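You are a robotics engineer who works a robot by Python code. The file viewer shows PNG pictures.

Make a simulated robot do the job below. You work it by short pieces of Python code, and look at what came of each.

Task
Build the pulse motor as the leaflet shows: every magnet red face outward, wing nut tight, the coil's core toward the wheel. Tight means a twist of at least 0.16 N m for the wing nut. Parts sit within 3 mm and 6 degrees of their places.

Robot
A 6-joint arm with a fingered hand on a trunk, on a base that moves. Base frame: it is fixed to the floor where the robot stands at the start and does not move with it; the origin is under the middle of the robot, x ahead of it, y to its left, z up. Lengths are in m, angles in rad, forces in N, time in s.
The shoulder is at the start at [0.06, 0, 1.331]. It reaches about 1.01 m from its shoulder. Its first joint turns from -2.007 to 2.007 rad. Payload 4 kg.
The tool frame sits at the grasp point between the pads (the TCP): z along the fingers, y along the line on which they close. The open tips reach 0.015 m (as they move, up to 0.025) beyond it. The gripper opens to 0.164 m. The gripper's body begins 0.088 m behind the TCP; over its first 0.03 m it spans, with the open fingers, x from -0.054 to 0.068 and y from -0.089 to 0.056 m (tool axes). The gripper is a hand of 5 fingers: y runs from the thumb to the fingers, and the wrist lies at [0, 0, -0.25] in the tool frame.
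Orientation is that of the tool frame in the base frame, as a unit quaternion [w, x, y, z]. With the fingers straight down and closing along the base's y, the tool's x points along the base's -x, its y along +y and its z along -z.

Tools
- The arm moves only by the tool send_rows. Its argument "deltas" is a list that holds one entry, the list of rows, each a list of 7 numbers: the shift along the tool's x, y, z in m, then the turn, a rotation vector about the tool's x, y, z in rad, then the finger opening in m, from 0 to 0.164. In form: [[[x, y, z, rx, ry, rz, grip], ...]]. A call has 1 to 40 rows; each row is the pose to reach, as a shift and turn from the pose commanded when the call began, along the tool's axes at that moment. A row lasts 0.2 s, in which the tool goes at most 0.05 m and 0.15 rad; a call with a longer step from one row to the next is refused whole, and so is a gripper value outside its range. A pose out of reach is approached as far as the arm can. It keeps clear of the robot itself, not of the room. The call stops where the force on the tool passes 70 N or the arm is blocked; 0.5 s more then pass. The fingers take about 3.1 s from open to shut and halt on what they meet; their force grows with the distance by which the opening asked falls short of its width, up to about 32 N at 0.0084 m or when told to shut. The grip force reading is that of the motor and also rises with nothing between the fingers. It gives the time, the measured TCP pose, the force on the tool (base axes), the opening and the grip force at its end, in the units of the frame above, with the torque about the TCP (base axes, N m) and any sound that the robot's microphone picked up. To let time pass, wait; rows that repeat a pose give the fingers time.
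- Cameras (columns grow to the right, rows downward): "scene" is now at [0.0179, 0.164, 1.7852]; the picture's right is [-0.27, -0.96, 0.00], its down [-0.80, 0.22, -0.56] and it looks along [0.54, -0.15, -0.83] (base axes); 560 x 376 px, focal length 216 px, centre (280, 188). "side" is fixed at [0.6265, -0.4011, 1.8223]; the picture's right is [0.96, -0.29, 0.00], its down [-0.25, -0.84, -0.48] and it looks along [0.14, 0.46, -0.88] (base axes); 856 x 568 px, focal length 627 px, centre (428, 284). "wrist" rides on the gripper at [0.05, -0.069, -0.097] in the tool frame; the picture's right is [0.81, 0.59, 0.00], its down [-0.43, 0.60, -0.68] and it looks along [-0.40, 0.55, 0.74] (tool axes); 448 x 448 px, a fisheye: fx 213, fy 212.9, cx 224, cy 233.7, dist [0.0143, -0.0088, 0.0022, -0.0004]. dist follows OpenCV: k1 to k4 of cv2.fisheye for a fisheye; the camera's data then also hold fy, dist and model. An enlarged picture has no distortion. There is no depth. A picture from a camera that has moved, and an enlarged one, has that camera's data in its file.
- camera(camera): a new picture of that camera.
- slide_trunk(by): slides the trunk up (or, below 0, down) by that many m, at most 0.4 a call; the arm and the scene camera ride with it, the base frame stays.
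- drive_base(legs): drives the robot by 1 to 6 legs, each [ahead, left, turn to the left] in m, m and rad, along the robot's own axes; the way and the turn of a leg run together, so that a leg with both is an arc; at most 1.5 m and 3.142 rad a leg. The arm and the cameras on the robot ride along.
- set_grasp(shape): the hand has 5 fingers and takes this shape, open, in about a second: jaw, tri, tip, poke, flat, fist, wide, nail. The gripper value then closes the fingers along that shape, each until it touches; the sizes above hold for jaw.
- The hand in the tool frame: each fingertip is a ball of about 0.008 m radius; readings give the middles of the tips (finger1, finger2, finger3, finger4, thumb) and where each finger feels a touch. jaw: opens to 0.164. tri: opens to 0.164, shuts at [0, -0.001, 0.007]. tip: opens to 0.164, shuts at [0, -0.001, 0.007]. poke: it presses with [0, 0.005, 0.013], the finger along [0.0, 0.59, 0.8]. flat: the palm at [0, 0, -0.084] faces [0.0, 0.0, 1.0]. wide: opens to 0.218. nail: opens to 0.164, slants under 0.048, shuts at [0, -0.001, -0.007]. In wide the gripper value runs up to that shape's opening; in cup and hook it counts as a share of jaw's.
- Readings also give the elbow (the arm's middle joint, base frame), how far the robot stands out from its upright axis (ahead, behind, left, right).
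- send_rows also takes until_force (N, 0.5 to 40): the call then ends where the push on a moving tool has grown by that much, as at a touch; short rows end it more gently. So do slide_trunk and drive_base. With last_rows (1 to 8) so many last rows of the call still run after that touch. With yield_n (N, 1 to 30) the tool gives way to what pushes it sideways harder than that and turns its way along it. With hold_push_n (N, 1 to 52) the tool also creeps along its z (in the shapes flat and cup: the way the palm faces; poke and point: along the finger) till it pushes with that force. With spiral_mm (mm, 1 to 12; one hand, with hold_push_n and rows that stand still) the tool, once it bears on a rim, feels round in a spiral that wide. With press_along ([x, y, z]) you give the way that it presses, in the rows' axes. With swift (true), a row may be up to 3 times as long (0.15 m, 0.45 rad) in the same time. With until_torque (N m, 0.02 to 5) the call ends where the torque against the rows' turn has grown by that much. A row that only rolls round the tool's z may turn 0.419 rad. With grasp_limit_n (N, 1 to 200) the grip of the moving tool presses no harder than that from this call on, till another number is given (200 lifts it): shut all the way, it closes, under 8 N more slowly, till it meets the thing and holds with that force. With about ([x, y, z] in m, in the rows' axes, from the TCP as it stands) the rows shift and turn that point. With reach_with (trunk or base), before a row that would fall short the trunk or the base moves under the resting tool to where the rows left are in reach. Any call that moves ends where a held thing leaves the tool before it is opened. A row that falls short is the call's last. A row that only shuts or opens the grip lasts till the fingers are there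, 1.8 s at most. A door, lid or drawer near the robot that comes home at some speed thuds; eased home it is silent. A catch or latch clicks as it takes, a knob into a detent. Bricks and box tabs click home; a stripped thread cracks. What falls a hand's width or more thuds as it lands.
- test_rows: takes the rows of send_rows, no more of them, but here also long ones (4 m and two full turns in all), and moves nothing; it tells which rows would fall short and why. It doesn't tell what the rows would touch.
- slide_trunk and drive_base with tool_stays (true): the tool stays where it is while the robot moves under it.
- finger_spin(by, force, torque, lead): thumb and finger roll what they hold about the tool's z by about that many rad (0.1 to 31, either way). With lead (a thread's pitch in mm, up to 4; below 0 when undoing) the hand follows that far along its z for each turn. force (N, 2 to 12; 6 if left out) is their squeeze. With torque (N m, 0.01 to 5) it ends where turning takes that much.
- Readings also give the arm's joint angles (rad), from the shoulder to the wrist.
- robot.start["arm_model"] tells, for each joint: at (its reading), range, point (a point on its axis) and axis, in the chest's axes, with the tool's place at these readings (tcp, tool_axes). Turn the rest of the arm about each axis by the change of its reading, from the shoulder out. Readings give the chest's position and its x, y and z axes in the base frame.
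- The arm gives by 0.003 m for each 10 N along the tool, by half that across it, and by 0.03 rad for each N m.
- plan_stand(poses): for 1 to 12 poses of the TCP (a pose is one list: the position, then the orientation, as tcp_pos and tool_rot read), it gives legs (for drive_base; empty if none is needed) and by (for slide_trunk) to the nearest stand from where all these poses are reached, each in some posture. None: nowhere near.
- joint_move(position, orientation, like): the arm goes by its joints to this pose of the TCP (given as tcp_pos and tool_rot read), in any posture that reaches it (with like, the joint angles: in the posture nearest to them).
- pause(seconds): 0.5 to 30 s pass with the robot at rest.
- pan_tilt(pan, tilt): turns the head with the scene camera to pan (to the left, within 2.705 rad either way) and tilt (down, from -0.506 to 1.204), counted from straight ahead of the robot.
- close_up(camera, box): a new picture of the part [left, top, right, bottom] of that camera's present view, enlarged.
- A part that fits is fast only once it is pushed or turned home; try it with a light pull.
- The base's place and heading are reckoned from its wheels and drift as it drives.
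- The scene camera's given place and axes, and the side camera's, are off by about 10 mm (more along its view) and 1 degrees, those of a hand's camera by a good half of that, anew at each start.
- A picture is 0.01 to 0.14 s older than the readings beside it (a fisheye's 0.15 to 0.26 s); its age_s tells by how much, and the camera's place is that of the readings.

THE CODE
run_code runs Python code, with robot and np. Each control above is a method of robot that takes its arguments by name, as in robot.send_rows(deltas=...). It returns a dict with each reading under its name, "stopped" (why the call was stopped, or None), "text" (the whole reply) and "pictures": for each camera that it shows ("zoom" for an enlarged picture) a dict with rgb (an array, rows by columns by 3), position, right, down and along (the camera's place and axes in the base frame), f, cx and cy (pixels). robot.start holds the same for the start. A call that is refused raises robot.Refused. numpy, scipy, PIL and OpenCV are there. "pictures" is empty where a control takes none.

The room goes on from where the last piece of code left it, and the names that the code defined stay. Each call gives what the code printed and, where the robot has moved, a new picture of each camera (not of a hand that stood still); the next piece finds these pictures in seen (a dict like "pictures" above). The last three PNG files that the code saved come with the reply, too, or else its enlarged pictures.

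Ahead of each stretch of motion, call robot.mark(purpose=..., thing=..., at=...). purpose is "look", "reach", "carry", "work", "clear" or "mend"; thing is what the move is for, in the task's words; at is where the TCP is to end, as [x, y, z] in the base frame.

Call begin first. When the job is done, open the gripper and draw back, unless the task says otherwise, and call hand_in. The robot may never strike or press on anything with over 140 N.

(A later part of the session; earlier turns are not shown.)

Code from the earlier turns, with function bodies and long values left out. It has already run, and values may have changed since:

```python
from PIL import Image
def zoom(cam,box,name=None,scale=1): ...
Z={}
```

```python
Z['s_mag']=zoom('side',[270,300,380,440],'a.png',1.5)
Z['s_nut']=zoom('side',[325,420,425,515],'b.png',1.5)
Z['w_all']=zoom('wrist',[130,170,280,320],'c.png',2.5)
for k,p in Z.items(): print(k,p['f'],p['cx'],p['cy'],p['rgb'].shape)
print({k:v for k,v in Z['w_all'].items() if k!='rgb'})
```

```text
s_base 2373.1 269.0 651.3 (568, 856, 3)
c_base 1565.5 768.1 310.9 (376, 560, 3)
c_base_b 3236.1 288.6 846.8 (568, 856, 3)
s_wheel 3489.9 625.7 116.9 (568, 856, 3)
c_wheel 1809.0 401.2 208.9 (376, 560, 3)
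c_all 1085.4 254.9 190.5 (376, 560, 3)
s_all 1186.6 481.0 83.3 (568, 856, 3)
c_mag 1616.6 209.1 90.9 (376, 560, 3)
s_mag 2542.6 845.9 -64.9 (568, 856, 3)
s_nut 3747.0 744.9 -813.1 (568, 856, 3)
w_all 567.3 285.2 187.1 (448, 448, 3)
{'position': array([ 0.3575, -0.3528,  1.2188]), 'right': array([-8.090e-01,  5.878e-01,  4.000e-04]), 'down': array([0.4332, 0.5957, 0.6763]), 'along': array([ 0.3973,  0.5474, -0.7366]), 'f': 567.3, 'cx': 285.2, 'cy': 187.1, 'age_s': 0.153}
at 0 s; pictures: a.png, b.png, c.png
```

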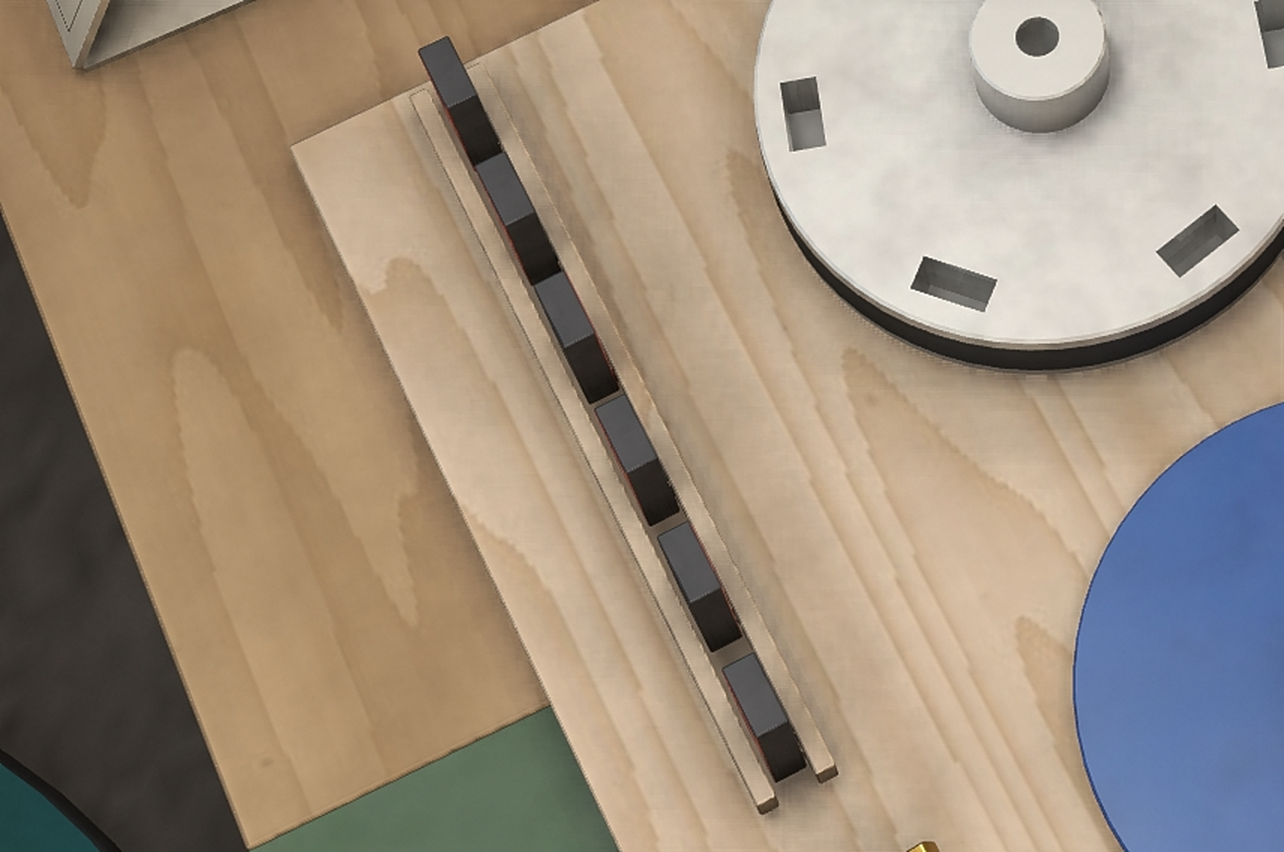

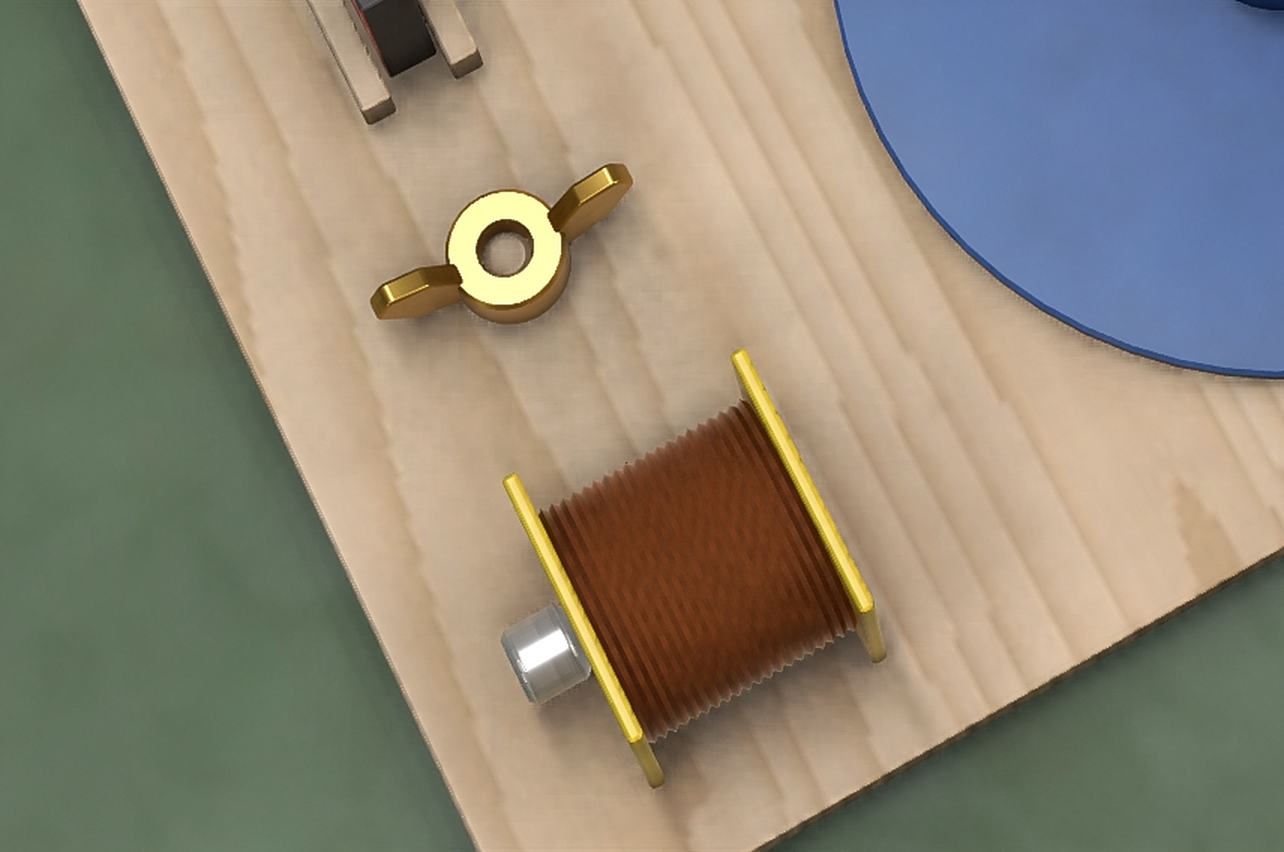

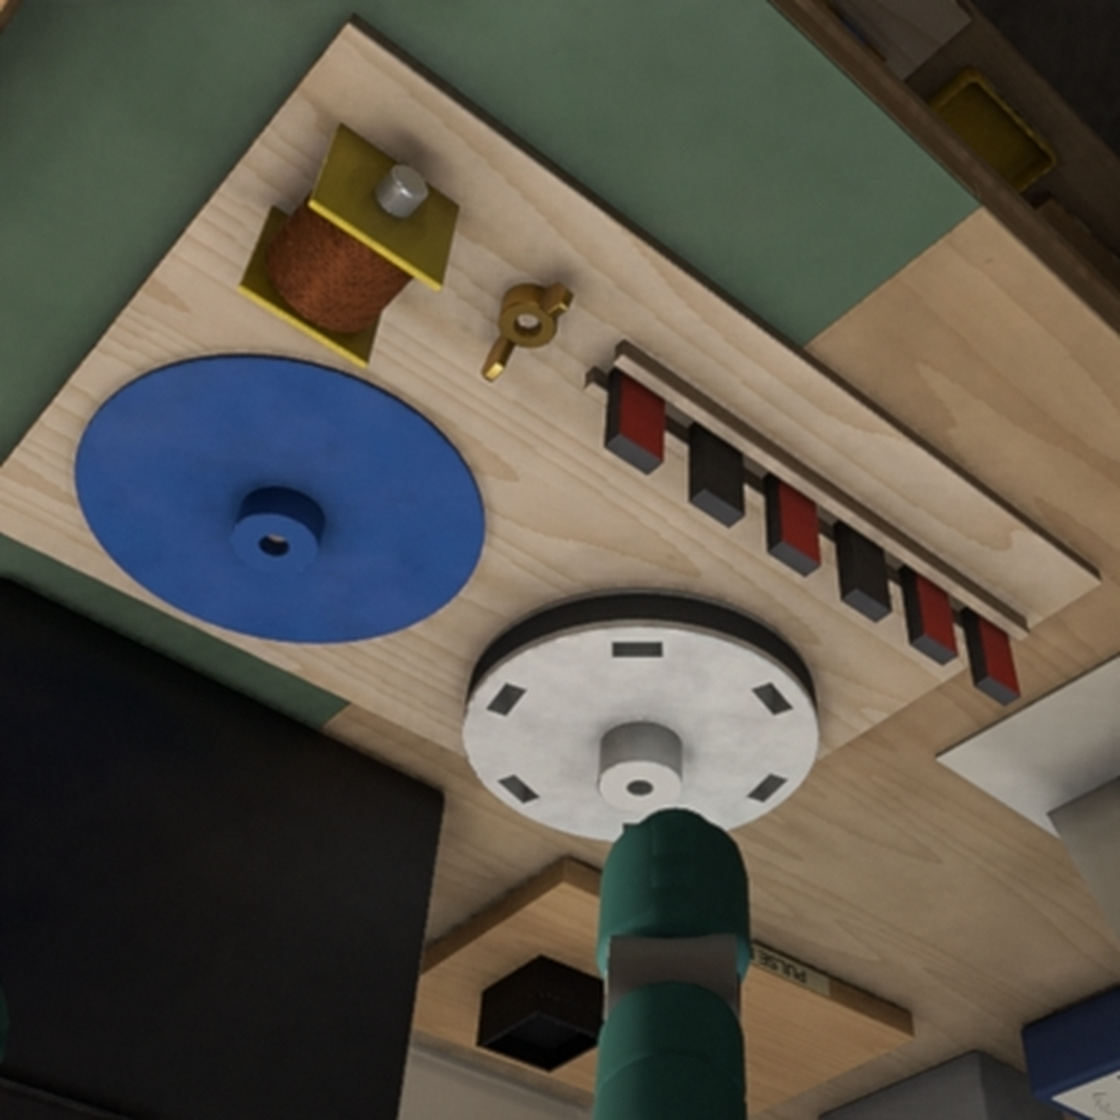

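```python
from scipy.optimize import least_squares
from scipy.spatial.transform import Rotation as Rot
OBS=[]  # (cam, pic, name, u, v, sigma)
def add(cam,pic,scale,d,sig=1.0):
    for n,(u,v) in d.items():
        OBS.append((cam,pic,n,u/scale,v/scale,sig))
add('side',Z['s_base'],1.5,dict(b_pp=(557,37),b_mp=(94,238),b_mm=(483,822),sp=(462.5,126),h_mp=(527,479),h_pp=(675,411),h_pm=(759,522),h_mm=(609,594)))
add('scene',Z['c_base'],2,dict(b_pp=(145,337),b_mp=(277,695),b_mm=(986,402),sp=(369,241),h_pp=(636,213),h_pm=(765,164),h_mm=(817,262),h_mp=(687,312)))
add('side',Z['s_wheel'],1.5,dict(wh=(621,359.5),pA=(299.3,465.5),pB=(423.5,188.5),pC=(742.3,134),pD=(952.5,352.8),pE=(841,639.8),pF=(506.8,699)))
add('scene',Z['c_wheel'],2,dict(wh=(496,317),pA=(530,541.5),pB=(325,478),pC=(305,301),pD=(477,191),pE=(673,248),pF=(705,421),bh=(1033,137)))
add('wrist',Z['w_all'],2.5,dict(wh=(639,787),pF=(637,649),pA=(772,698),pB=(767,788),pE=(506,699),pD=(518,789),bh=(274,544),t_mm=(352,22),t_mp=(1100,579),
   m6=(634,453),m5=(716,505),m4=(793,556),m3=(866,602),m2=(933,646),m1=(996,686),nut=(528,322),c_fm=(311,204),c_fp=(441,287),c_bm=(241,289),c_bp=(366,364)),0.7)
add('side',Z['s_all'],1.5,dict(bh=(772.5,476),t_mp=(266,238),t_pp=(675,45),t_pm=(996,557),t_mm=(540,818)))
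add('scene',Z['c_all'],2,dict(t_pp=(104,322),t_pm=(711,70),t_mm=(994,431)))
add('side',Z['s_mag'],1.5,dict(m1=(446.8,71.5),m2=(504.8,188.5),m3=(564.3,310),m4=(626,431.8),m5=(689,561.8),m6=(755.3,694.5)))
add('scene',Z['c_mag'],2,dict(m1=(137,519.5),m2=(251,467.5),m3=(363,415.8),m4=(472,366),m5=(579,316.5),m6=(685.5,268.3),nut=(807,257),c_fp=(954,184),c_fm=(1070,131),c_bp=(886,94),c_bm=(1001,44),t_mp=(147,736)))
add('side',Z['s_nut'],1.5,dict(nut=(504.5,248),c_fp=(511,478),c_fm=(636,738),c_bp=(740,353),c_bm=(868,606)))
CAL={c:np.zeros(6) for c in('side','scene','wrist')}
def campose(cam,pic,cal=None):
    e=(cal or CAL)[cam]
    R=np.array([pic['right'],pic['down'],pic['along']]).T
    U,_,Vt=np.linalg.svd(R);R=U@Vt
    return pic['position']+R@e[:3], R@Rot.from_rotvec(e[3:]).as_matrix()
def proj(cam,pic,X,cal=None):
    c,R=campose(cam,pic,cal)
    q=(np.asarray(X)-c)@R
    if pic.get('model')=='fisheye':
        r=np.hypot(q[...,0],q[...,1]);th=np.arctan2(r,q[...,2]);k=pic['dist']
        td=th*(1+k[0]*th**2+k[1]*th**4+k[2]*th**6+k[3]*th**8)
        return np.stack([pic['f']*td*q[...,0]/r+pic['cx'],pic['fy']*td*q[...,1]/r+pic['cy']],-1)
    return np.stack([pic['f']*q[...,0]/q[...,2]+pic['cx'],pic['f']*q[...,1]/q[...,2]+pic['cy']],-1)
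def ray(cam,pic,u,v,cal=None):
    c,R=campose(cam,pic,cal)
    d=R@np.array([(u-pic['cx'])/pic['f'],(v-pic['cy'])/pic['f'],1]);return c,d/np.linalg.norm(d)
def onz(cam,pic,u,v,z,scale=1):
    c,d=ray(cam,pic,u/scale,v/scale);return c+d*(z-c[2])/d[2]
def tri(rays):
    A=np.zeros((3,3));b=np.zeros(3)
    for c,d in rays:
        M=np.eye(3)-np.outer(d,d);A+=M;b+=M@c
    return np.linalg.solve(A,b)
KNOWN={}  # name:(xyz,sigma)
LEVEL=[['pA','pB','pC','pD','pE','pF'],['m1','m2','m3','m4','m5','m6'],['t_mm','t_mp','t_pp','t_pm'],['b_pp','b_mp','b_mm'],['h_mp','h_pp','h_pm','h_mm'],['c_fp','c_fm','c_bp','c_bm']]
EXTRA=[]
P={}
def BA(verbose=True):
    global CAL,P
    names=sorted({o[2] for o in OBS})
    X0=[]
    for n in names:
        if n in P: X0.append(P[n])
        elif n in KNOWN: X0.append(KNOWN[n][0])
        else: X0.append(tri([ray(o[0],o[1],o[3],o[4]) for o in OBS if o[2]==n]))
    idx={n:i for i,n in enumerate(names)}
    cams=['side','scene','wrist']
    sg={'side':[.007,.007,.012,.012,.012,.012],'scene':[.007,.007,.012,.012,.012,.012],'wrist':[.004,.004,.006,.007,.007,.007]}
    groups={}
    for o in OBS: groups.setdefault((o[0],id(o[1])),[]).append(o)
    G=[(g[0][0],g[0][1],np.array([idx[o[2]] for o in g]),np.array([[o[3],o[4]] for o in g]),np.array([o[5] for o in g]),g) for g in groups.values()]
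    def res(x):
        cal={c:x[6*i:6*i+6] for i,c in enumerate(cams)};X=x[18:].reshape(-1,3)
        r=[((proj(c,p,X[ii],cal)-uv)/s[:,None]).ravel() for c,p,ii,uv,s,_ in G]
        r+=[cal[c]/sg[c] for c in cams]
        for L in LEVEL:
            z=X[[idx[n] for n in L if n in idx],2];r.append((z-z.mean())/0.0003)
        for n,(p,s) in KNOWN.items():
            if n in idx: r.append((X[idx[n]]-p)/s)
        for f in EXTRA: r.append(np.atleast_1d(f(lambda n:X[idx[n]])))
        return np.concatenate(r)
    s=least_squares(res,np.r_[np.concatenate([CAL[c] for c in cams]),np.ravel(X0)],x_scale=0.001,loss='soft_l1',f_scale=2)
    CAL={c:s.x[6*i:6*i+6] for i,c in enumerate(cams)}
    X=s.x[18:].reshape(-1,3);P={n:X[idx[n]] for n in names}
    C=np.linalg.inv(s.jac.T@s.jac);sd=np.sqrt(np.diag(C))[18:].reshape(-1,3)
    print('cost',s.cost,'n',len(s.fun))
    for c in cams: print(c,np.round(CAL[c],4))
    for c,p,ii,uv,sg_,g in G:
        e=proj(c,p,X[ii])-uv
        bad=[(o[2],np.round(ee,1).tolist()) for o,ee in zip(g,e) if np.linalg.norm(ee)>2.5*o[5]]
        if bad: print('  bad',c,bad)
    if verbose:
        for n in names: print(n,np.round(P[n],4),np.round(sd[idx[n]]*1000,1))
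BA()
```

```text
cost 15.57709402890416 n 209
side [ 0.0043 -0.0007 -0.0023 -0.0109  0.0017  0.0079]
scene [ 0.0014  0.0044  0.0065  0.0077 -0.0102  0.0154]
wrist [ 0.0007  0.0008 -0.0014  0.0005  0.0137  0.0054]
b_mm [0.8338 0.178  0.7896] [7.9 7.9 8.3]
b_mp [0.7719 0.4611 0.7896] [ 8.2 10.8  8.3]
b_pp [0.9671 0.504  0.7896] [10.2 11.9  8.3]
bh [ 0.7492 -0.111   0.802 ] [6.6 5.4 8.1]
c_bm [ 0.64   -0.2179  0.8301] [5.4 4.6 7.5]
c_bp [ 0.6302 -0.1703  0.8301] [5.4 4.8 7.5]
c_fm [ 0.5966 -0.2272  0.8302] [5.1 4.5 7.5]
c_fp [ 0.5867 -0.1792  0.8301] [5.1 4.6 7.5]
h_mm [0.894  0.2299 0.8267] [8.4 8.5 7.8]
h_mp [0.8824 0.2833 0.8268] [8.5 9.  7.8]
h_pm [0.9525 0.2427 0.8268] [9.1 8.9 7.8]
h_pp [0.9406 0.2961 0.8267] [9.1 9.4 7.8]
m1 [0.5405 0.128  0.8245] [5.5 6.6 7.6]
m2 [0.5491 0.0867 0.8245] [5.4 6.2 7.6]
m3 [0.5576 0.0451 0.8245] [5.3 5.9 7.6]
m4 [0.5664 0.0043 0.8245] [5.3 5.6 7.6]
m5 [ 0.5747 -0.0373  0.8245] [5.2 5.3 7.6]
m6 [ 0.5834 -0.0785  0.8245] [5.2 5.1 7.6]
nut [ 0.594  -0.1306  0.792 ] [5.3 4.9 8. ]
pA [0.6364 0.0936 0.8061] [6.  6.5 7.9]
pB [0.6786 0.1511 0.8061] [6.4 7.2 7.9]
pC [0.7496 0.1435 0.8061] [7.  7.3 7.9]
pD [0.7783 0.0781 0.8061] [7.1 6.8 7.9]
pE [0.736  0.0205 0.8061] [6.6 6.2 7.9]
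pF [0.6652 0.0282 0.8061] [6.  6.1 7.9]
sp [0.8903 0.3849 0.8933] [8.6 9.9 7.2]
t_mm [ 0.5686 -0.2506  0.7778] [5.1 4.5 8.2]
t_mp [0.4861 0.142  0.7779] [5.4 6.8 8.2]
t_pm [ 0.8628 -0.1892  0.7779] [7.7 5.6 8.3]
t_pp [0.7805 0.2036 0.7779] [7.6 8.1 8.3]
wh [0.7073 0.0857 0.8304] [6.4 6.6 7.7]
at 0 s; pictures: none, as the robot has not moved
```

```python
np.set_printoptions(precision=4,suppress=True,linewidth=160)
def dist(cam,pic,a,b,z,s): return np.linalg.norm(onz(cam,pic,*a,z,s)-onz(cam,pic,*b,z,s))
def height(cam,pic,uv,xy,s):
    c,d=ray(cam,pic,uv[0]/s,uv[1]/s);t=(np.array(xy)[:2]-c[:2])@d[:2]/(d[:2]@d[:2]);return (c+t*d)[2]
p=Z['s_wheel']
print('hub d',dist('side',p,(528,362),(716,362),.8304,1.5),'hole',dist('side',p,(591,359),(651,359),.8304,1.5),'wheel d',dist('side',p,(233,425),(1022,425),.806,1.5))
print('pocket',dist('side',p,(268,422),(317,414),.806,1.5),dist('side',p,(317,414),(331,509),.806,1.5),dist('side',p,(465,660),(566,693),.806,1.5),dist('side',p,(465,660),(447,705),.806,1.5))
print('pocket floor',height('side',p,(323,459),onz('side',p,317,414,.8061,1.5),1.5))
print('pocket r',[np.linalg.norm((P['p'+k]-P['wh'])[:2]) for k in 'ABCDEF'],[np.degrees(np.arctan2(*(P['p'+k]-P['wh'])[[1,0]])) for k in 'ABCDEF'])
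p=Z['s_mag']
print('mag',dist('side',p,(723,667),(753,653),.8245,1.5),dist('side',p,(753,653),(788,722),.8245,1.5), 'bottom',height('side',p,(777,781),onz('side',p,757,736,.8245,1.5),1.5))
print('row dir',np.degrees(np.arctan2(*(P['m1']-P['m6'])[[1,0]])))
p=Z['c_base_b']
print('spindle top d',dist('side',p,(494,118),(534,118),.8933,1.5),'shaft',dist('side',p,(490,158),(537,158),.88,1.5))
for n,uv in dict(shoulder=(513.5,152),collar_top=(511,338),flange=(511,362)).items(): print(n,height('side',p,uv,P['sp'],1.5))
print('collar',dist('side',p,(470,340),(552,340),.805,1.5))
zz=.8268
I=[onz('side',p,*uv,zz,1.5) for uv in [(623,597),(797,513),(898,648),(718,735)]]
print('holder inner',np.array(I),[np.linalg.norm(I[i]-I[(i+1)%4]) for i in range(4)],'floor',height('side',p,(793,542),I[1],1.5))
print('holder outer',np.linalg.norm(P['h_mp']-P['h_pp']),np.linalg.norm(P['h_mp']-P['h_mm']),'dir',np.degrees(np.arctan2(*(P['b_mp']-P['b_mm'])[[1,0]])))
print('coil',np.linalg.norm(P['c_fm']-P['c_fp']),np.linalg.norm(P['c_fm']-P['c_bm']))
p=Z['s_nut']
print('nut d',dist('side',p,(447,250),(565,250),.792,1.5),'hole',dist('side',p,(476,248),(533,248),.792,1.5),'span',dist('side',p,(372,305),(632,175),.803,1.5),'wing t',dist('side',p,(623,165),(633,183),.803,1.5))
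print('wing tips',tri([ray('side',p,617/1.5,172/1.5),ray('scene',Z['c_mag'],778/2,201/2)]),tri([ray('side',p,385/1.5,296/1.5),ray('scene',Z['c_mag'],842/2,291/2)]))
print('coil winding d',dist('side',p,(640,455),(745,680),.805,1.5),'core',dist('side',p,(503,637),(536,703),.805,1.5),dist('side',p,(536,703),(590,676),.805,1.5))
p=Z['s_all']
print('blue d',dist('side',p,(630,490),(915,490),.782,1.5),'hub',dist('side',p,(742,478),(803,478),.802,1.5),'hole',dist('side',p,(762,476),(784,476),.802,1.5))
bt=[tri([ray('side',robot.start['pictures']['side'],*a),ray('scene',robot.start['pictures']['scene'],*b)]) for a,b in [((465,228),(250,139)),((553,365),(295,125)),((659,315),(281,108)),((562,185),(239,120)),((565,313),(285,117)),((560,204),(250,120)),((197,30),(130,225)),((279,200),(235,184))]]
print(np.array(bt))
```

```text
hub d 0.03977794435834576 hole 0.012698935330252582 wheel d 0.16995868018335858
pocket 0.01062538614318496 0.022885348437710253 0.02278290816374535 0.010723443991791017
pocket floor 0.7839068424114024
pocket r [np.float64(0.07133627838440249), np.float64(0.07143088131732049), np.float64(0.07160368825350319), np.float64(0.07144439985507424), np.float64(0.07127165535828267), np.float64(0.07125516272119493)] [np.float64(173.7053369735807), np.float64(113.69534176164886), np.float64(53.77134703949467), np.float64(-6.161108443198663), np.float64(-66.25867623282787), np.float64(-126.21668844188704)]
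mag 0.008719796981211727 0.02166155433134119 bottom 0.7798301401061787
row dir 101.72833726083448
spindle top d 0.009981472510250725 shaft 0.011835727760727322
shoulder 0.8773334402992315
collar_top 0.8041322383698704
flange 0.794124744183474
collar 0.021789101457797812
holder inner [[0.8871 0.2801 0.8268]
 [0.9376 0.292  0.8268]
 [0.9481 0.245  0.8268]
 [0.8966 0.2333 0.8268]] [np.float64(0.05185211329740397), np.float64(0.04821553191266273), np.float64(0.052780410550707306), np.float64(0.047774834958170906)] floor 0.8145605426109801
holder outer 0.05961330789576638 0.05470815215625095 dir 102.32783796496298
coil 0.04898958021058881 0.04432339294965202
nut d 0.021588886792070983 hole 0.010430290856374655 span 0.05152267329974814 wing t 0.0038232142996244864
wing tips [ 0.6167 -0.1258  0.7998] [ 0.5718 -0.1349  0.8017]
coil winding d 0.043212819440884835 core 0.012748103974981278 0.010244455247178139
blue d 0.17067142079672115 hub 0.035946145859329134 hole 0.01297123589215197
[[ 0.8417  0.0936  1.0178]
 [ 0.8847 -0.1553  1.0136]
 [ 1.0625 -0.1274  1.0034]
 [ 1.0149  0.1241  1.0134]
 [ 0.9134 -0.106   1.0566]
 [ 0.9834  0.0726  1.0314]
 [ 0.5033  0.6221  1.0405]
 [ 0.5772  0.2116  1.0368]]
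at 0 s; pictures: none, as the robot has not moved
```

```python
Z['c_under']=zoom('scene',[140,190,400,376],'a.png',2)
Z['w_under']=zoom('wrist',[150,40,400,290],'b.png',2)
Z['s_under']=zoom('side',[0,200,400,568],'c.png',1.5)
n_=np.array([np.cos(np.radians(12)),np.sin(np.radians(12)),0]);t_=np.array([-n_[1],n_[0],0])
def nt(p): return np.array([p@n_,p@t_,p[2]])
S0=robot.start['pictures']['side']
print('front',nt(onz('side',Z['s_all'],247,565,.773,1.5)),nt(onz('side',S0,150,150,.773)))
print('wall',nt(onz('side',Z['s_base'],680,0,.773,1.5)),nt(onz('side',Z['s_base'],1020,465,.773,1.5)),nt(onz('side',S0,430,50,.773)))
print('leaflet',nt(onz('side',Z['s_all'],168,203,.773,1.5)),nt(onz('side',Z['s_all'],437,89,.773,1.5)),nt(bt[6]),nt(bt[7]))
for k in ['sp','h_mm','h_pp','wh','bh','m1','m6','nut','c_fm']: print(k,nt(P[k]))
print([nt(b) for b in bt[:6]])
q=[0,0,1,0]
poses=[[0.96,0.40,0.86]+q,[0.89,0.385,0.97]+q,[0.917,0.263,0.85]+q,[0.707,0.086,0.82]+q,[0.54,0.128,0.82]+q,[0.61,-0.2,0.81]+q,[0.75,-0.11,0.8]+q]
r=robot.plan_stand(poses=poses);print(r['text'])
```

```text
front [ 0.4154 -0.1523  0.773 ] [0.4401 0.5475 0.773 ]
wall [1.111  0.2981 0.773 ] [1.1026 0.0455 0.773 ] [1.1156 0.5207 0.773 ]
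leaflet [0.4593 0.0954 0.773 ] [0.6494 0.0878 0.773 ] [0.6217 0.5039 1.0405] [0.6086 0.087  1.0368]
sp [0.9509 0.1914 0.8933]
h_mm [0.9223 0.0389 0.8267]
h_pp [0.9816 0.0941 0.8267]
wh [ 0.7097 -0.0632  0.8304]
bh [ 0.7098 -0.2644  0.802 ]
m1 [0.5553 0.0129 0.8245]
m6 [ 0.5543 -0.1981  0.8245]
nut [ 0.5539 -0.2512  0.792 ]
c_fm [ 0.5363 -0.3463  0.8302]
[array([ 0.8428, -0.0835,  1.0178]), array([ 0.8331, -0.3359,  1.0136]), array([ 1.0128, -0.3456,  1.0034]), array([ 1.0185, -0.0896,  1.0134]), array([ 0.8714, -0.2936,  1.0566]), array([ 0.9771, -0.1335,  1.0314])]
legs: None
by: None
at 0 s; pictures: scene, wrist, side, a.png, b.png, c.png
```

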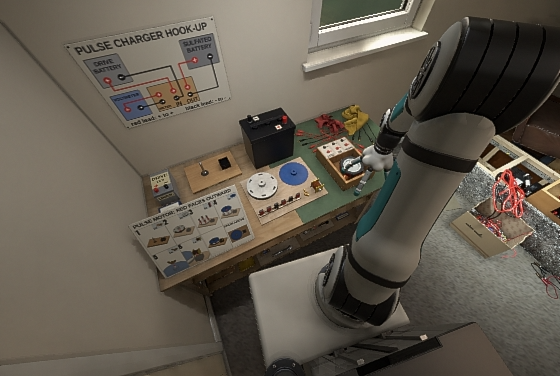

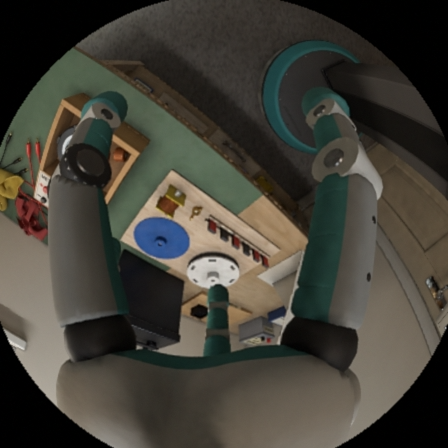

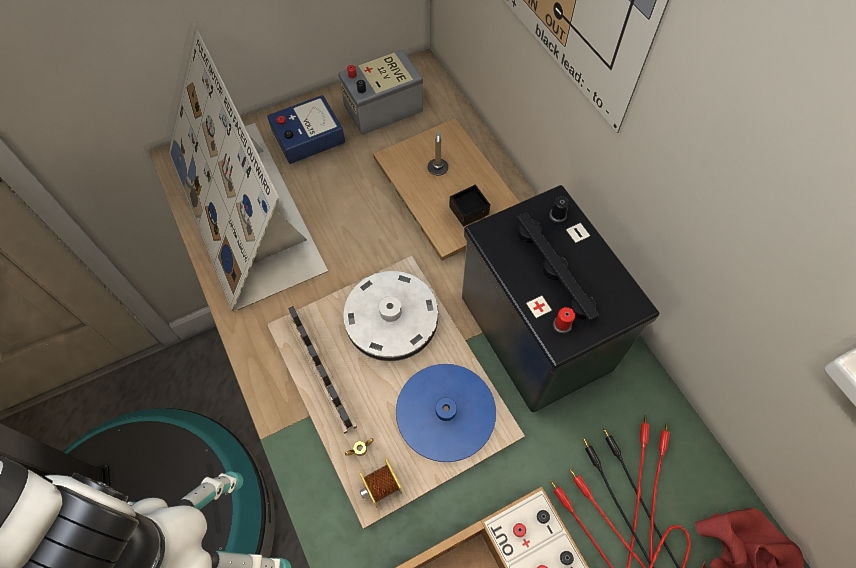

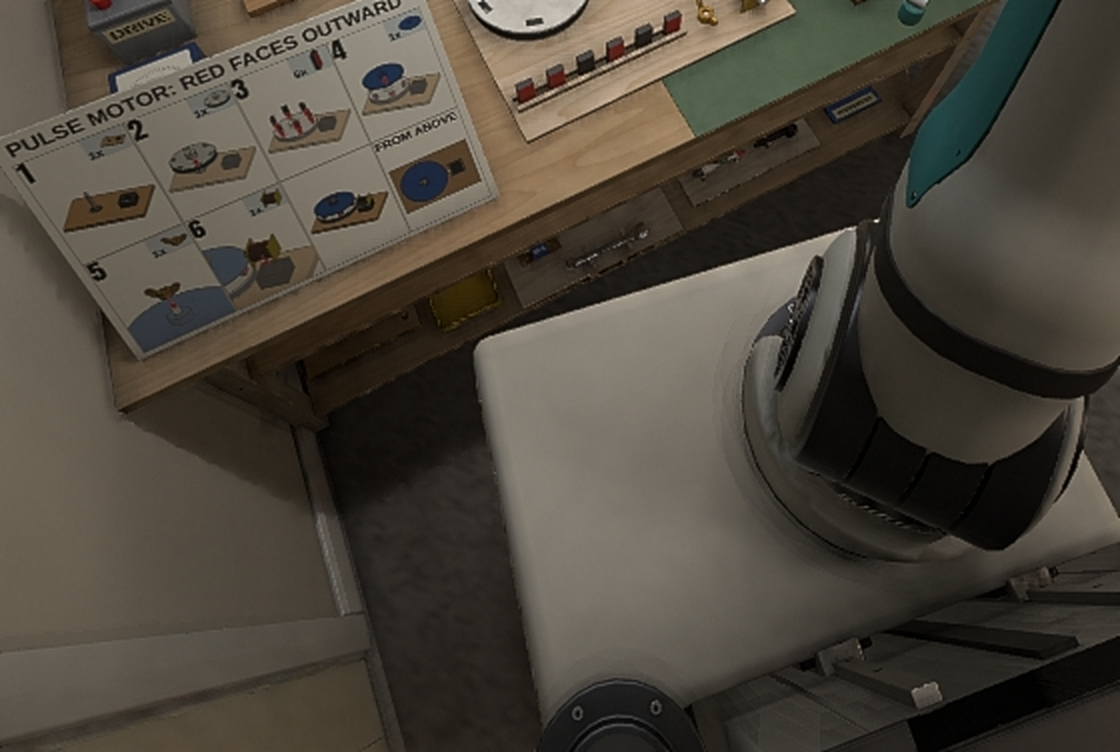

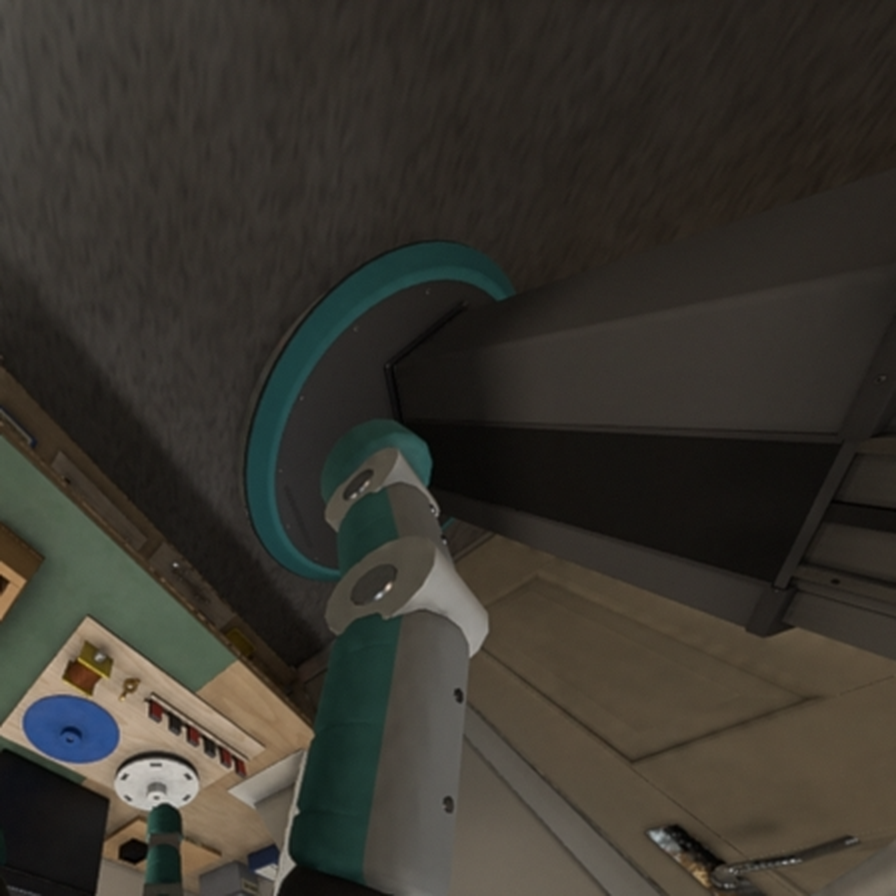

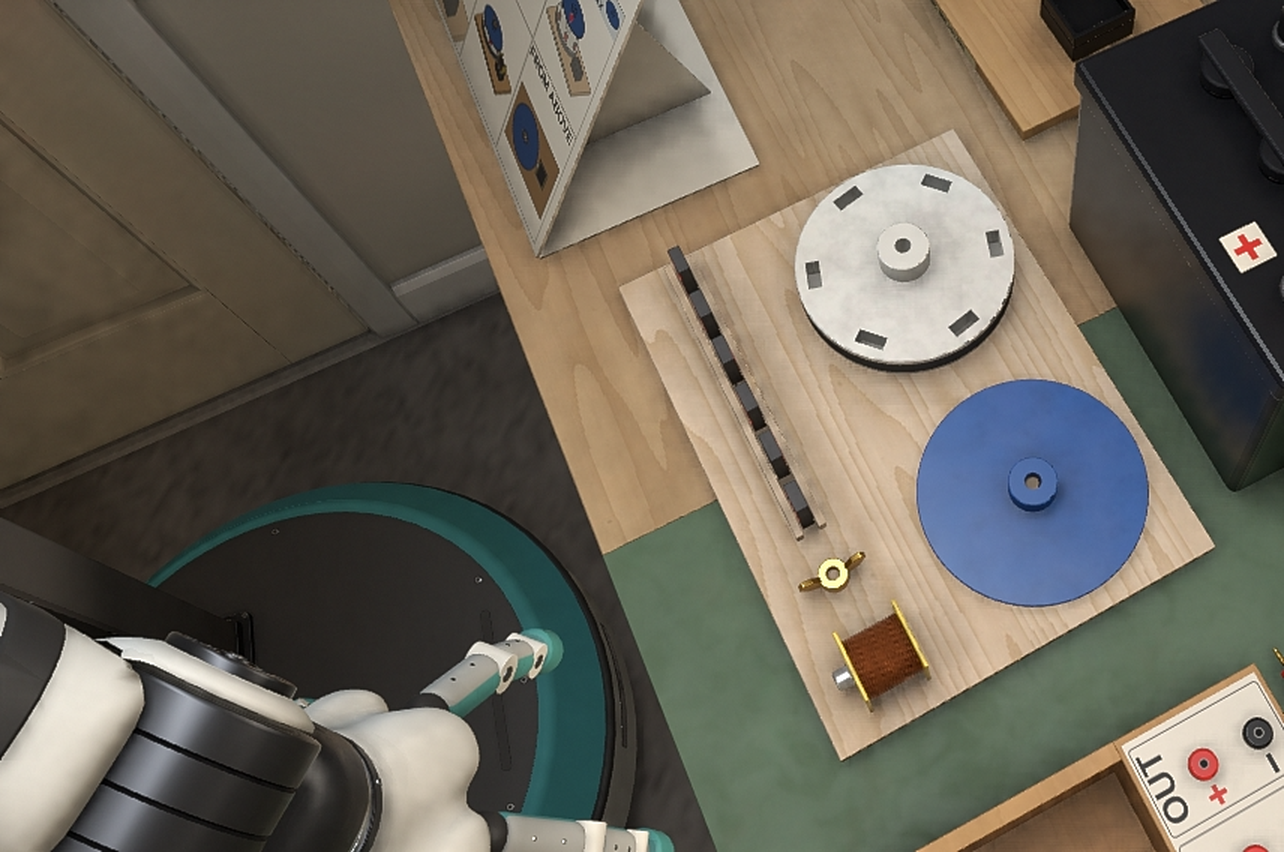

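```python
for ps in ([poses[0]],[poses[1]],[poses[2]],poses[3:],[poses[1]]+poses[2:],[[0.83,0.37,0.86]+q]):
    r=robot.plan_stand(poses=ps);print(ps[0],len(ps),r['text'].replace('\n',' '))
p=Z['c_under']
for z in (0,0.1,0.2,0.3):
    print(z,'leg',nt(onz('scene',p,322,428,z,2)),'shelf',nt(onz('scene',p,330,408,z,2)),nt(onz('scene',p,880,140,z,2)))
print('front',nt(onz('scene',p,122,412,.773,2)),nt(onz('scene',p,695,136,.773,2)))
Z['w_u2']=zoom('wrist',[190,110,320,240],'a.png',2.5)
Z['c_u2']=zoom('scene',[185,225,305,305],'b.png',2)
Z['w_u3']=zoom('wrist',[80,30,220,170],'c.png',2.5)
for f in 'abc':
    im=np.array(Image.open(f+'.png')).astype(float)/255
    Image.fromarray((im**0.55*255).astype('uint8')).save(f+'.png')
```

```text
[0.96, 0.4, 0.86, 0, 0, 1, 0] 1 legs: None by: None
[0.89, 0.385, 0.97, 0, 0, 1, 0] 1 legs: [[0.15, 0.15, 0.0]] by: -0.1
[0.917, 0.263, 0.85, 0, 0, 1, 0] 1 legs: [[0.15, 0.15, 0.0]] by: -0.2
[0.707, 0.086, 0.82, 0, 0, 1, 0] 4 legs: [[0.15, -0.075, 0.0]] by: 0.0
[0.89, 0.385, 0.97, 0, 0, 1, 0] 6 legs: [[0.15, 0.15, 0.0], [0.0, 0.0, 0.262]] by: -0.2
[0.83, 0.37, 0.86, 0, 0, 1, 0] 1 legs: [[0.15, 0.15, 0.0]] by: -0.2
0 leg [0.5197 0.5223 0.    ] shelf [0.5453 0.4987 0.    ] [ 0.4943 -0.7377 -0.    ]
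0.1 leg [0.4934 0.5017 0.1   ] shelf [0.5175 0.4794 0.1   ] [ 0.4693 -0.6875  0.1   ]
0.2 leg [0.467 0.481 0.2  ] shelf [0.4897 0.4601 0.2   ] [ 0.4444 -0.6372  0.2   ]
0.3 leg [0.4406 0.4604 0.3   ] shelf [0.4619 0.4407 0.3   ] [ 0.4194 -0.5869  0.3   ]
front [0.4303 0.5453 0.773 ] [ 0.4145 -0.151   0.773 ]
at 0 s; pictures: scene, wrist, side, a.png, b.png, c.png
```

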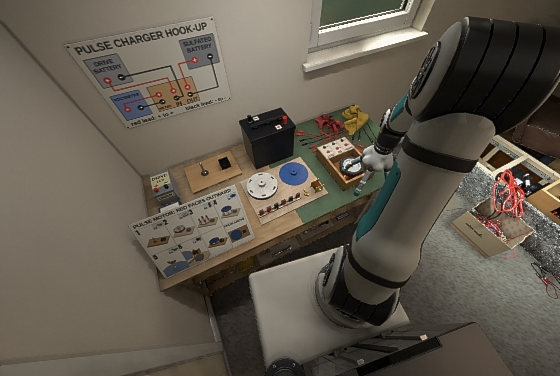

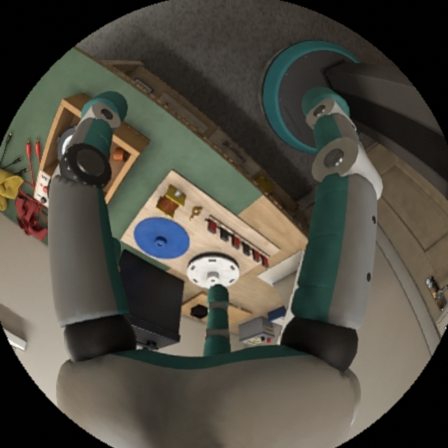

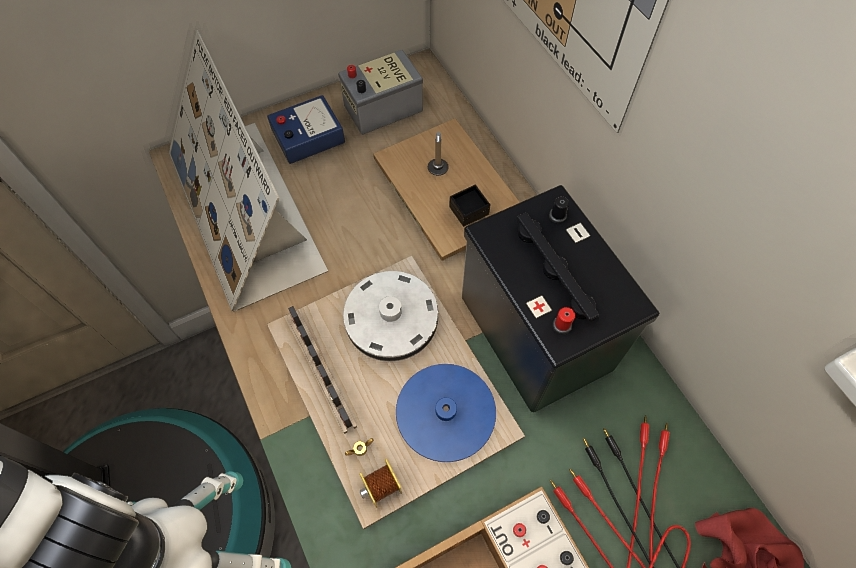

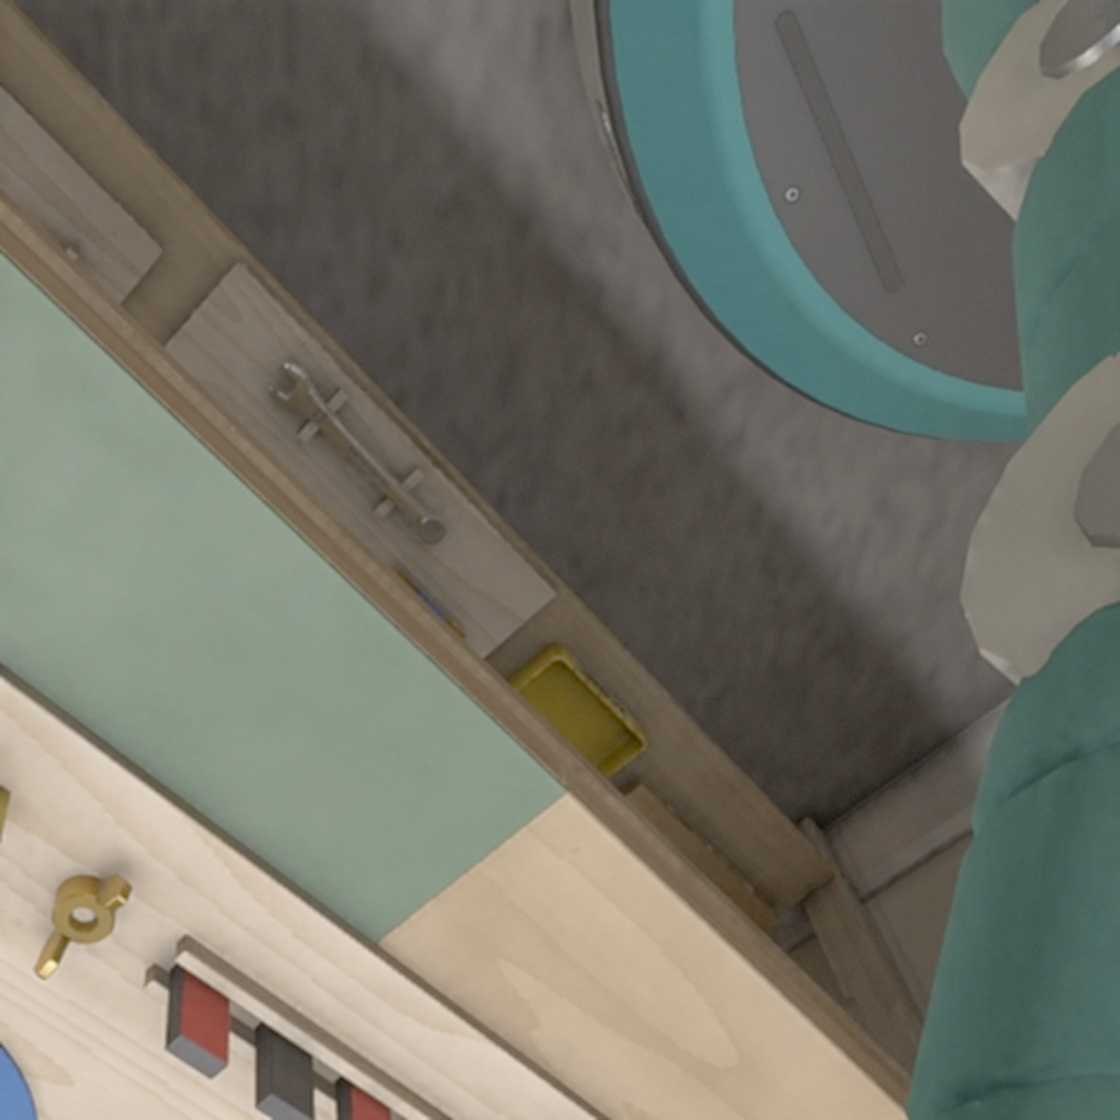

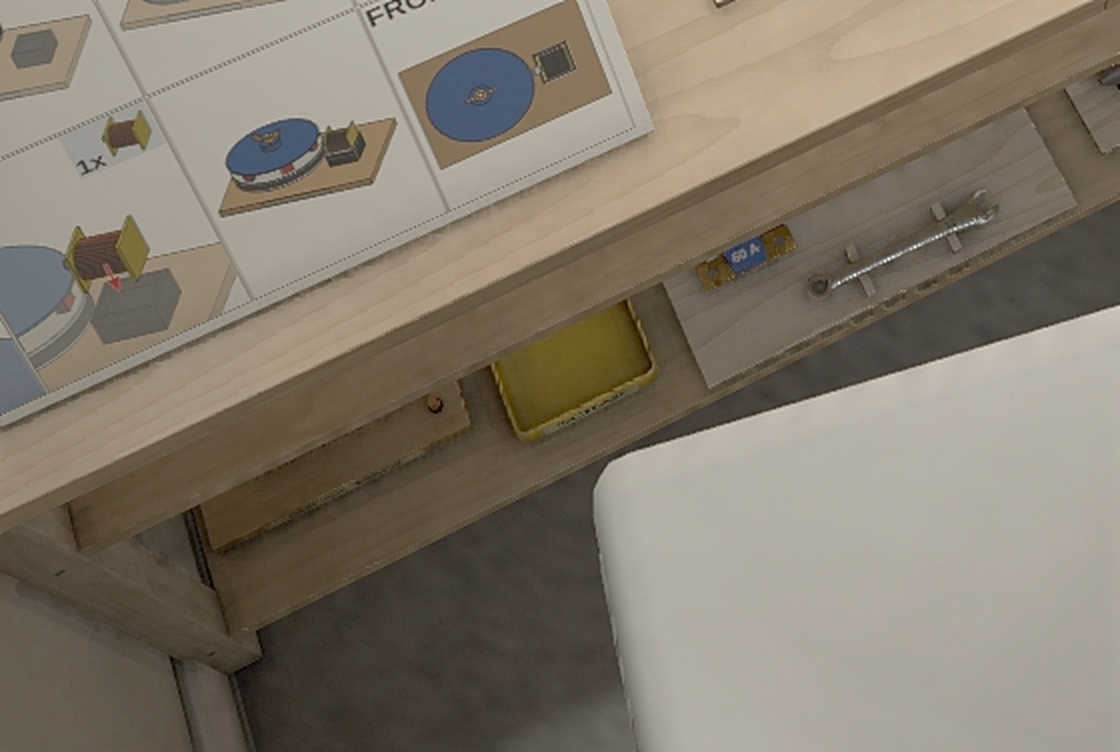

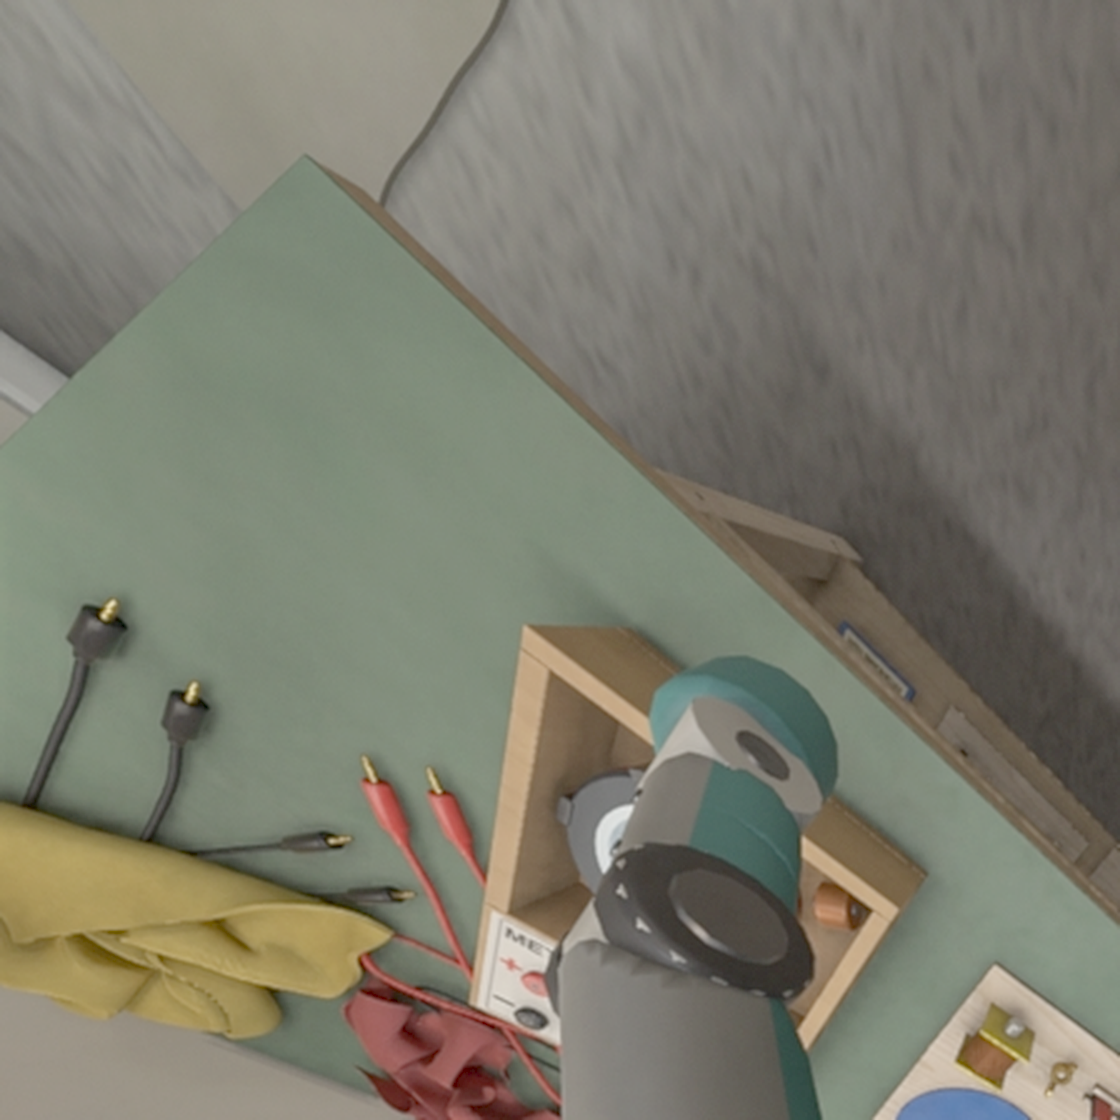

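```python
def T2(a,b): 
    r1=ray('scene',Z['c_u2'],a[0]/2,a[1]/2);r2=ray('wrist',Z['w_u2'],b[0]/2.5,b[1]/2.5);return tri([r1,r2])
for a,b in [((709,386),(556,595)),((1076,206),(240,263)),((820,287),(430,529)),((245,630),(803,828))]:
    X=T2(a,b);print(X,nt(X))
print('base rim heights')
for z in (0.1,0.15,0.2,0.25,0.3):
    print(z,[round(np.linalg.norm(onz('side',Z['s_under'],*uv,z,1.5)[:2]),3) for uv in [(380,482),(560,550),(633,720),(200,535)]])
AM=robot.start['arm_model']
def fk(qj):
    R=np.eye(3);t=np.zeros(3);pts=[]
    for i in range(7):
        a=np.array(AM['axis'][i]);p0=np.array(AM['point'][i]);pts.append(R@p0+t)
        if not a.any(): continue
        Ri=Rot.from_rotvec(a/np.linalg.norm(a)*(qj[i]-AM['at'][i])).as_matrix()
        t=R@(p0-Ri@p0)+t;R=R@Ri
    return R@np.array(AM['tcp'])+t,R@np.array(AM['tool_axes']).T,pts
for j4 in (0.035,0.1,0.2,0.3,0.4,0.5,0.6,0.7,0.8):
    o=[]
    for s in (1.73,1.85,2.0):
        x,R,_=fk([0,s-j4,0,j4,0,np.pi-s,0]);o.append(x[[0,2]])
    print(j4,o)
print(fk([0,1,0,1,0,np.pi-2,0])[1])
```

```text
[0.4772 0.2094 0.0998] [0.5103 0.1056 0.0998]
[ 0.537  -0.1239  0.0933] [ 0.4995 -0.2329  0.0933]
[0.5277 0.1033 0.1067] [ 0.5376 -0.0087  0.1067]
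[ 0.4159  0.6122 -0.0004] [ 0.5341  0.5124 -0.0004]
base rim heights
0.1 [np.float64(0.329), np.float64(0.317), np.float64(0.316), np.float64(0.351)]
0.15 [np.float64(0.313), np.float64(0.318), np.float64(0.327), np.float64(0.322)]
0.2 [np.float64(0.298), np.float64(0.319), np.float64(0.338), np.float64(0.295)]
0.25 [np.float64(0.284), np.float64(0.322), np.float64(0.349), np.float64(0.268)]
0.3 [np.float64(0.273), np.float64(0.326), np.float64(0.36), np.float64(0.242)]
0.035 [array([ 0.8097, -0.357 ]), array([ 0.7915, -0.4461]), array([ 0.7539, -0.5533])]
0.1 [array([ 0.8143, -0.3344]), array([ 0.7987, -0.4242]), array([ 0.7643, -0.5328])]
0.2 [array([ 0.8185, -0.2992]), array([ 0.8071, -0.3897]), array([ 0.7778, -0.5   ])]
0.3 [array([ 0.8191, -0.2637]), array([ 0.812 , -0.3546]), array([ 0.7878, -0.4659])]
0.4 [array([ 0.8163, -0.2283]), array([ 0.8134, -0.3191]), array([ 0.7945, -0.4311])]
0.5 [array([ 0.8098, -0.1934]), array([ 0.8112, -0.2837]), array([ 0.7976, -0.3957])]
0.6 [array([ 0.8   , -0.1594]), array([ 0.8055, -0.2487]), array([ 0.7972, -0.3603])]
0.7 [array([ 0.7868, -0.1264]), array([ 0.7963, -0.2144]), array([ 0.7932, -0.325 ])]
0.8 [array([ 0.7703, -0.095 ]), array([ 0.7837, -0.1813]), array([ 0.7858, -0.2903])]
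[[-0.0001  1.      0.0008]
 [ 1.      0.0001 -0.0002]
 [-0.0002  0.0008 -1.    ]]
at 0 s; pictures: none, as the robot has not moved
```

```python
for z in (0.085,0.095,0.105):
    print(z,[nt(onz('scene',Z['c_u2'],*uv,z,2))[:2] for uv in [(258,630),(700,412),(1120,205)]],[nt(onz('wrist',Z['w_u2'],*uv,z,2.5))[:2] for uv in [(45,0),(445,452),(798,825)]])
def fromnt(n,t,z=0): return n*n_+t*t_+np.array([0,0,z])
st=fromnt(0.170,0.175);print(st)
print('strut',nt(onz('side',Z['s_under'],710,92,.775,1.5)),nt(onz('side',Z['s_under'],597,136,.775,1.5)))
for p in Z.values(): p['ep']=0
robot.mark(purpose='reach',thing='wheel',at=[0.407+st[0],-0.287+st[1],0.99])
r=robot.drive_base(legs=[[float(st[0]),float(st[1]-0.003),0.0]]);print(r['text'])
if not r['stopped']:
    r=robot.slide_trunk(by=-0.13);print(r['text'])
```

```text
0.085 [array([0.5149, 0.488 ]), array([0.5013, 0.1205]), array([ 0.4867, -0.268 ])] [array([ 0.4687, -0.4185]), array([ 0.4932, -0.0348]), array([0.5088, 0.4383])]
0.095 [array([0.5122, 0.486 ]), array([0.4986, 0.1207]), array([ 0.4842, -0.2655])] [array([ 0.467 , -0.4185]), array([ 0.4913, -0.0382]), array([0.5067, 0.4308])]
0.105 [array([0.5095, 0.484 ]), array([0.496 , 0.1209]), array([ 0.4816, -0.263 ])] [array([ 0.4653, -0.4185]), array([ 0.4894, -0.0416]), array([0.5047, 0.4232])]
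[0.1299 0.2065 0.    ]
strut [0.6427 0.1724 0.775 ] [0.542  0.1785 0.775 ]
time: 2.2
tcp_pos: [0.5357, -0.0878, 1.122]
tool_rot: [-0.001, 0.0, 1.0, 0.0]
ft_force: [0.3, 0.2, 0.2]
ft_torque: [-0.05, 0.0, 0.04]
gripper_width: 0.1639
finger_force: 0.2
shape: jaw
fingertips: [[0.0852, -0.028, 0.0071], [0.0531, 0.0728, 0.0073], [-0.0533, 0.0726, 0.0075], [-0.0854, -0.0269, 0.0078], [-0.0003, -0.0902, 0.0071]]
joint angles: [0.686, 0.333, 0.0, 2.087, -0.002, 0.723, -2.257]
elbow: [0.3037, 0.1007, 1.6494]
trunk travel left (down, up): [-0.859, 0.131]
robot x, y, heading: [0.1293, 0.1947, -0.003]
stands out: [0.505, 0.337, 0.309, 0.383]
chest position: [0.1305, 0.1969, 1.3297]
chest axes: [[1.0, -0.0024, -0.0011], [0.0024, 1.0, -0.0001], [0.0011, 0.0001, 1.0]]
head pan, tilt: [-0.271, 0.981]
time: 4.3
tcp_pos: [0.5351, -0.0891, 0.9934]
tool_rot: [-0.001, 0.0, 1.0, 0.0]
ft_force: [-0.3, 0.0, -0.1]
ft_torque: [0.0, 0.04, -0.02]
gripper_width: 0.1639
finger_force: 0.0
shape: jaw
fingertips: [[0.0852, -0.028, 0.0071], [0.0531, 0.0728, 0.0073], [-0.0533, 0.0726, 0.0075], [-0.0854, -0.0269, 0.0078], [-0.0003, -0.0902, 0.0071]]
joint angles: [0.686, 0.333, 0.0, 2.087, 0.0, 0.721, -2.257]
elbow: [0.3073, 0.0978, 1.5227]
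trunk travel left (down, up): [-0.729, 0.261]
robot x, y, heading: [0.1293, 0.1948, -0.003]
stands out: [0.504, 0.337, 0.309, 0.383]
chest position: [0.1295, 0.1973, 1.2004]
chest axes: [[1.0, -0.0025, -0.0009], [0.0025, 1.0, 0.0002], [0.0009, -0.0002, 1.0]]
head pan, tilt: [-0.271, 0.981]
at 4 s; pictures: scene, wrist, side
```

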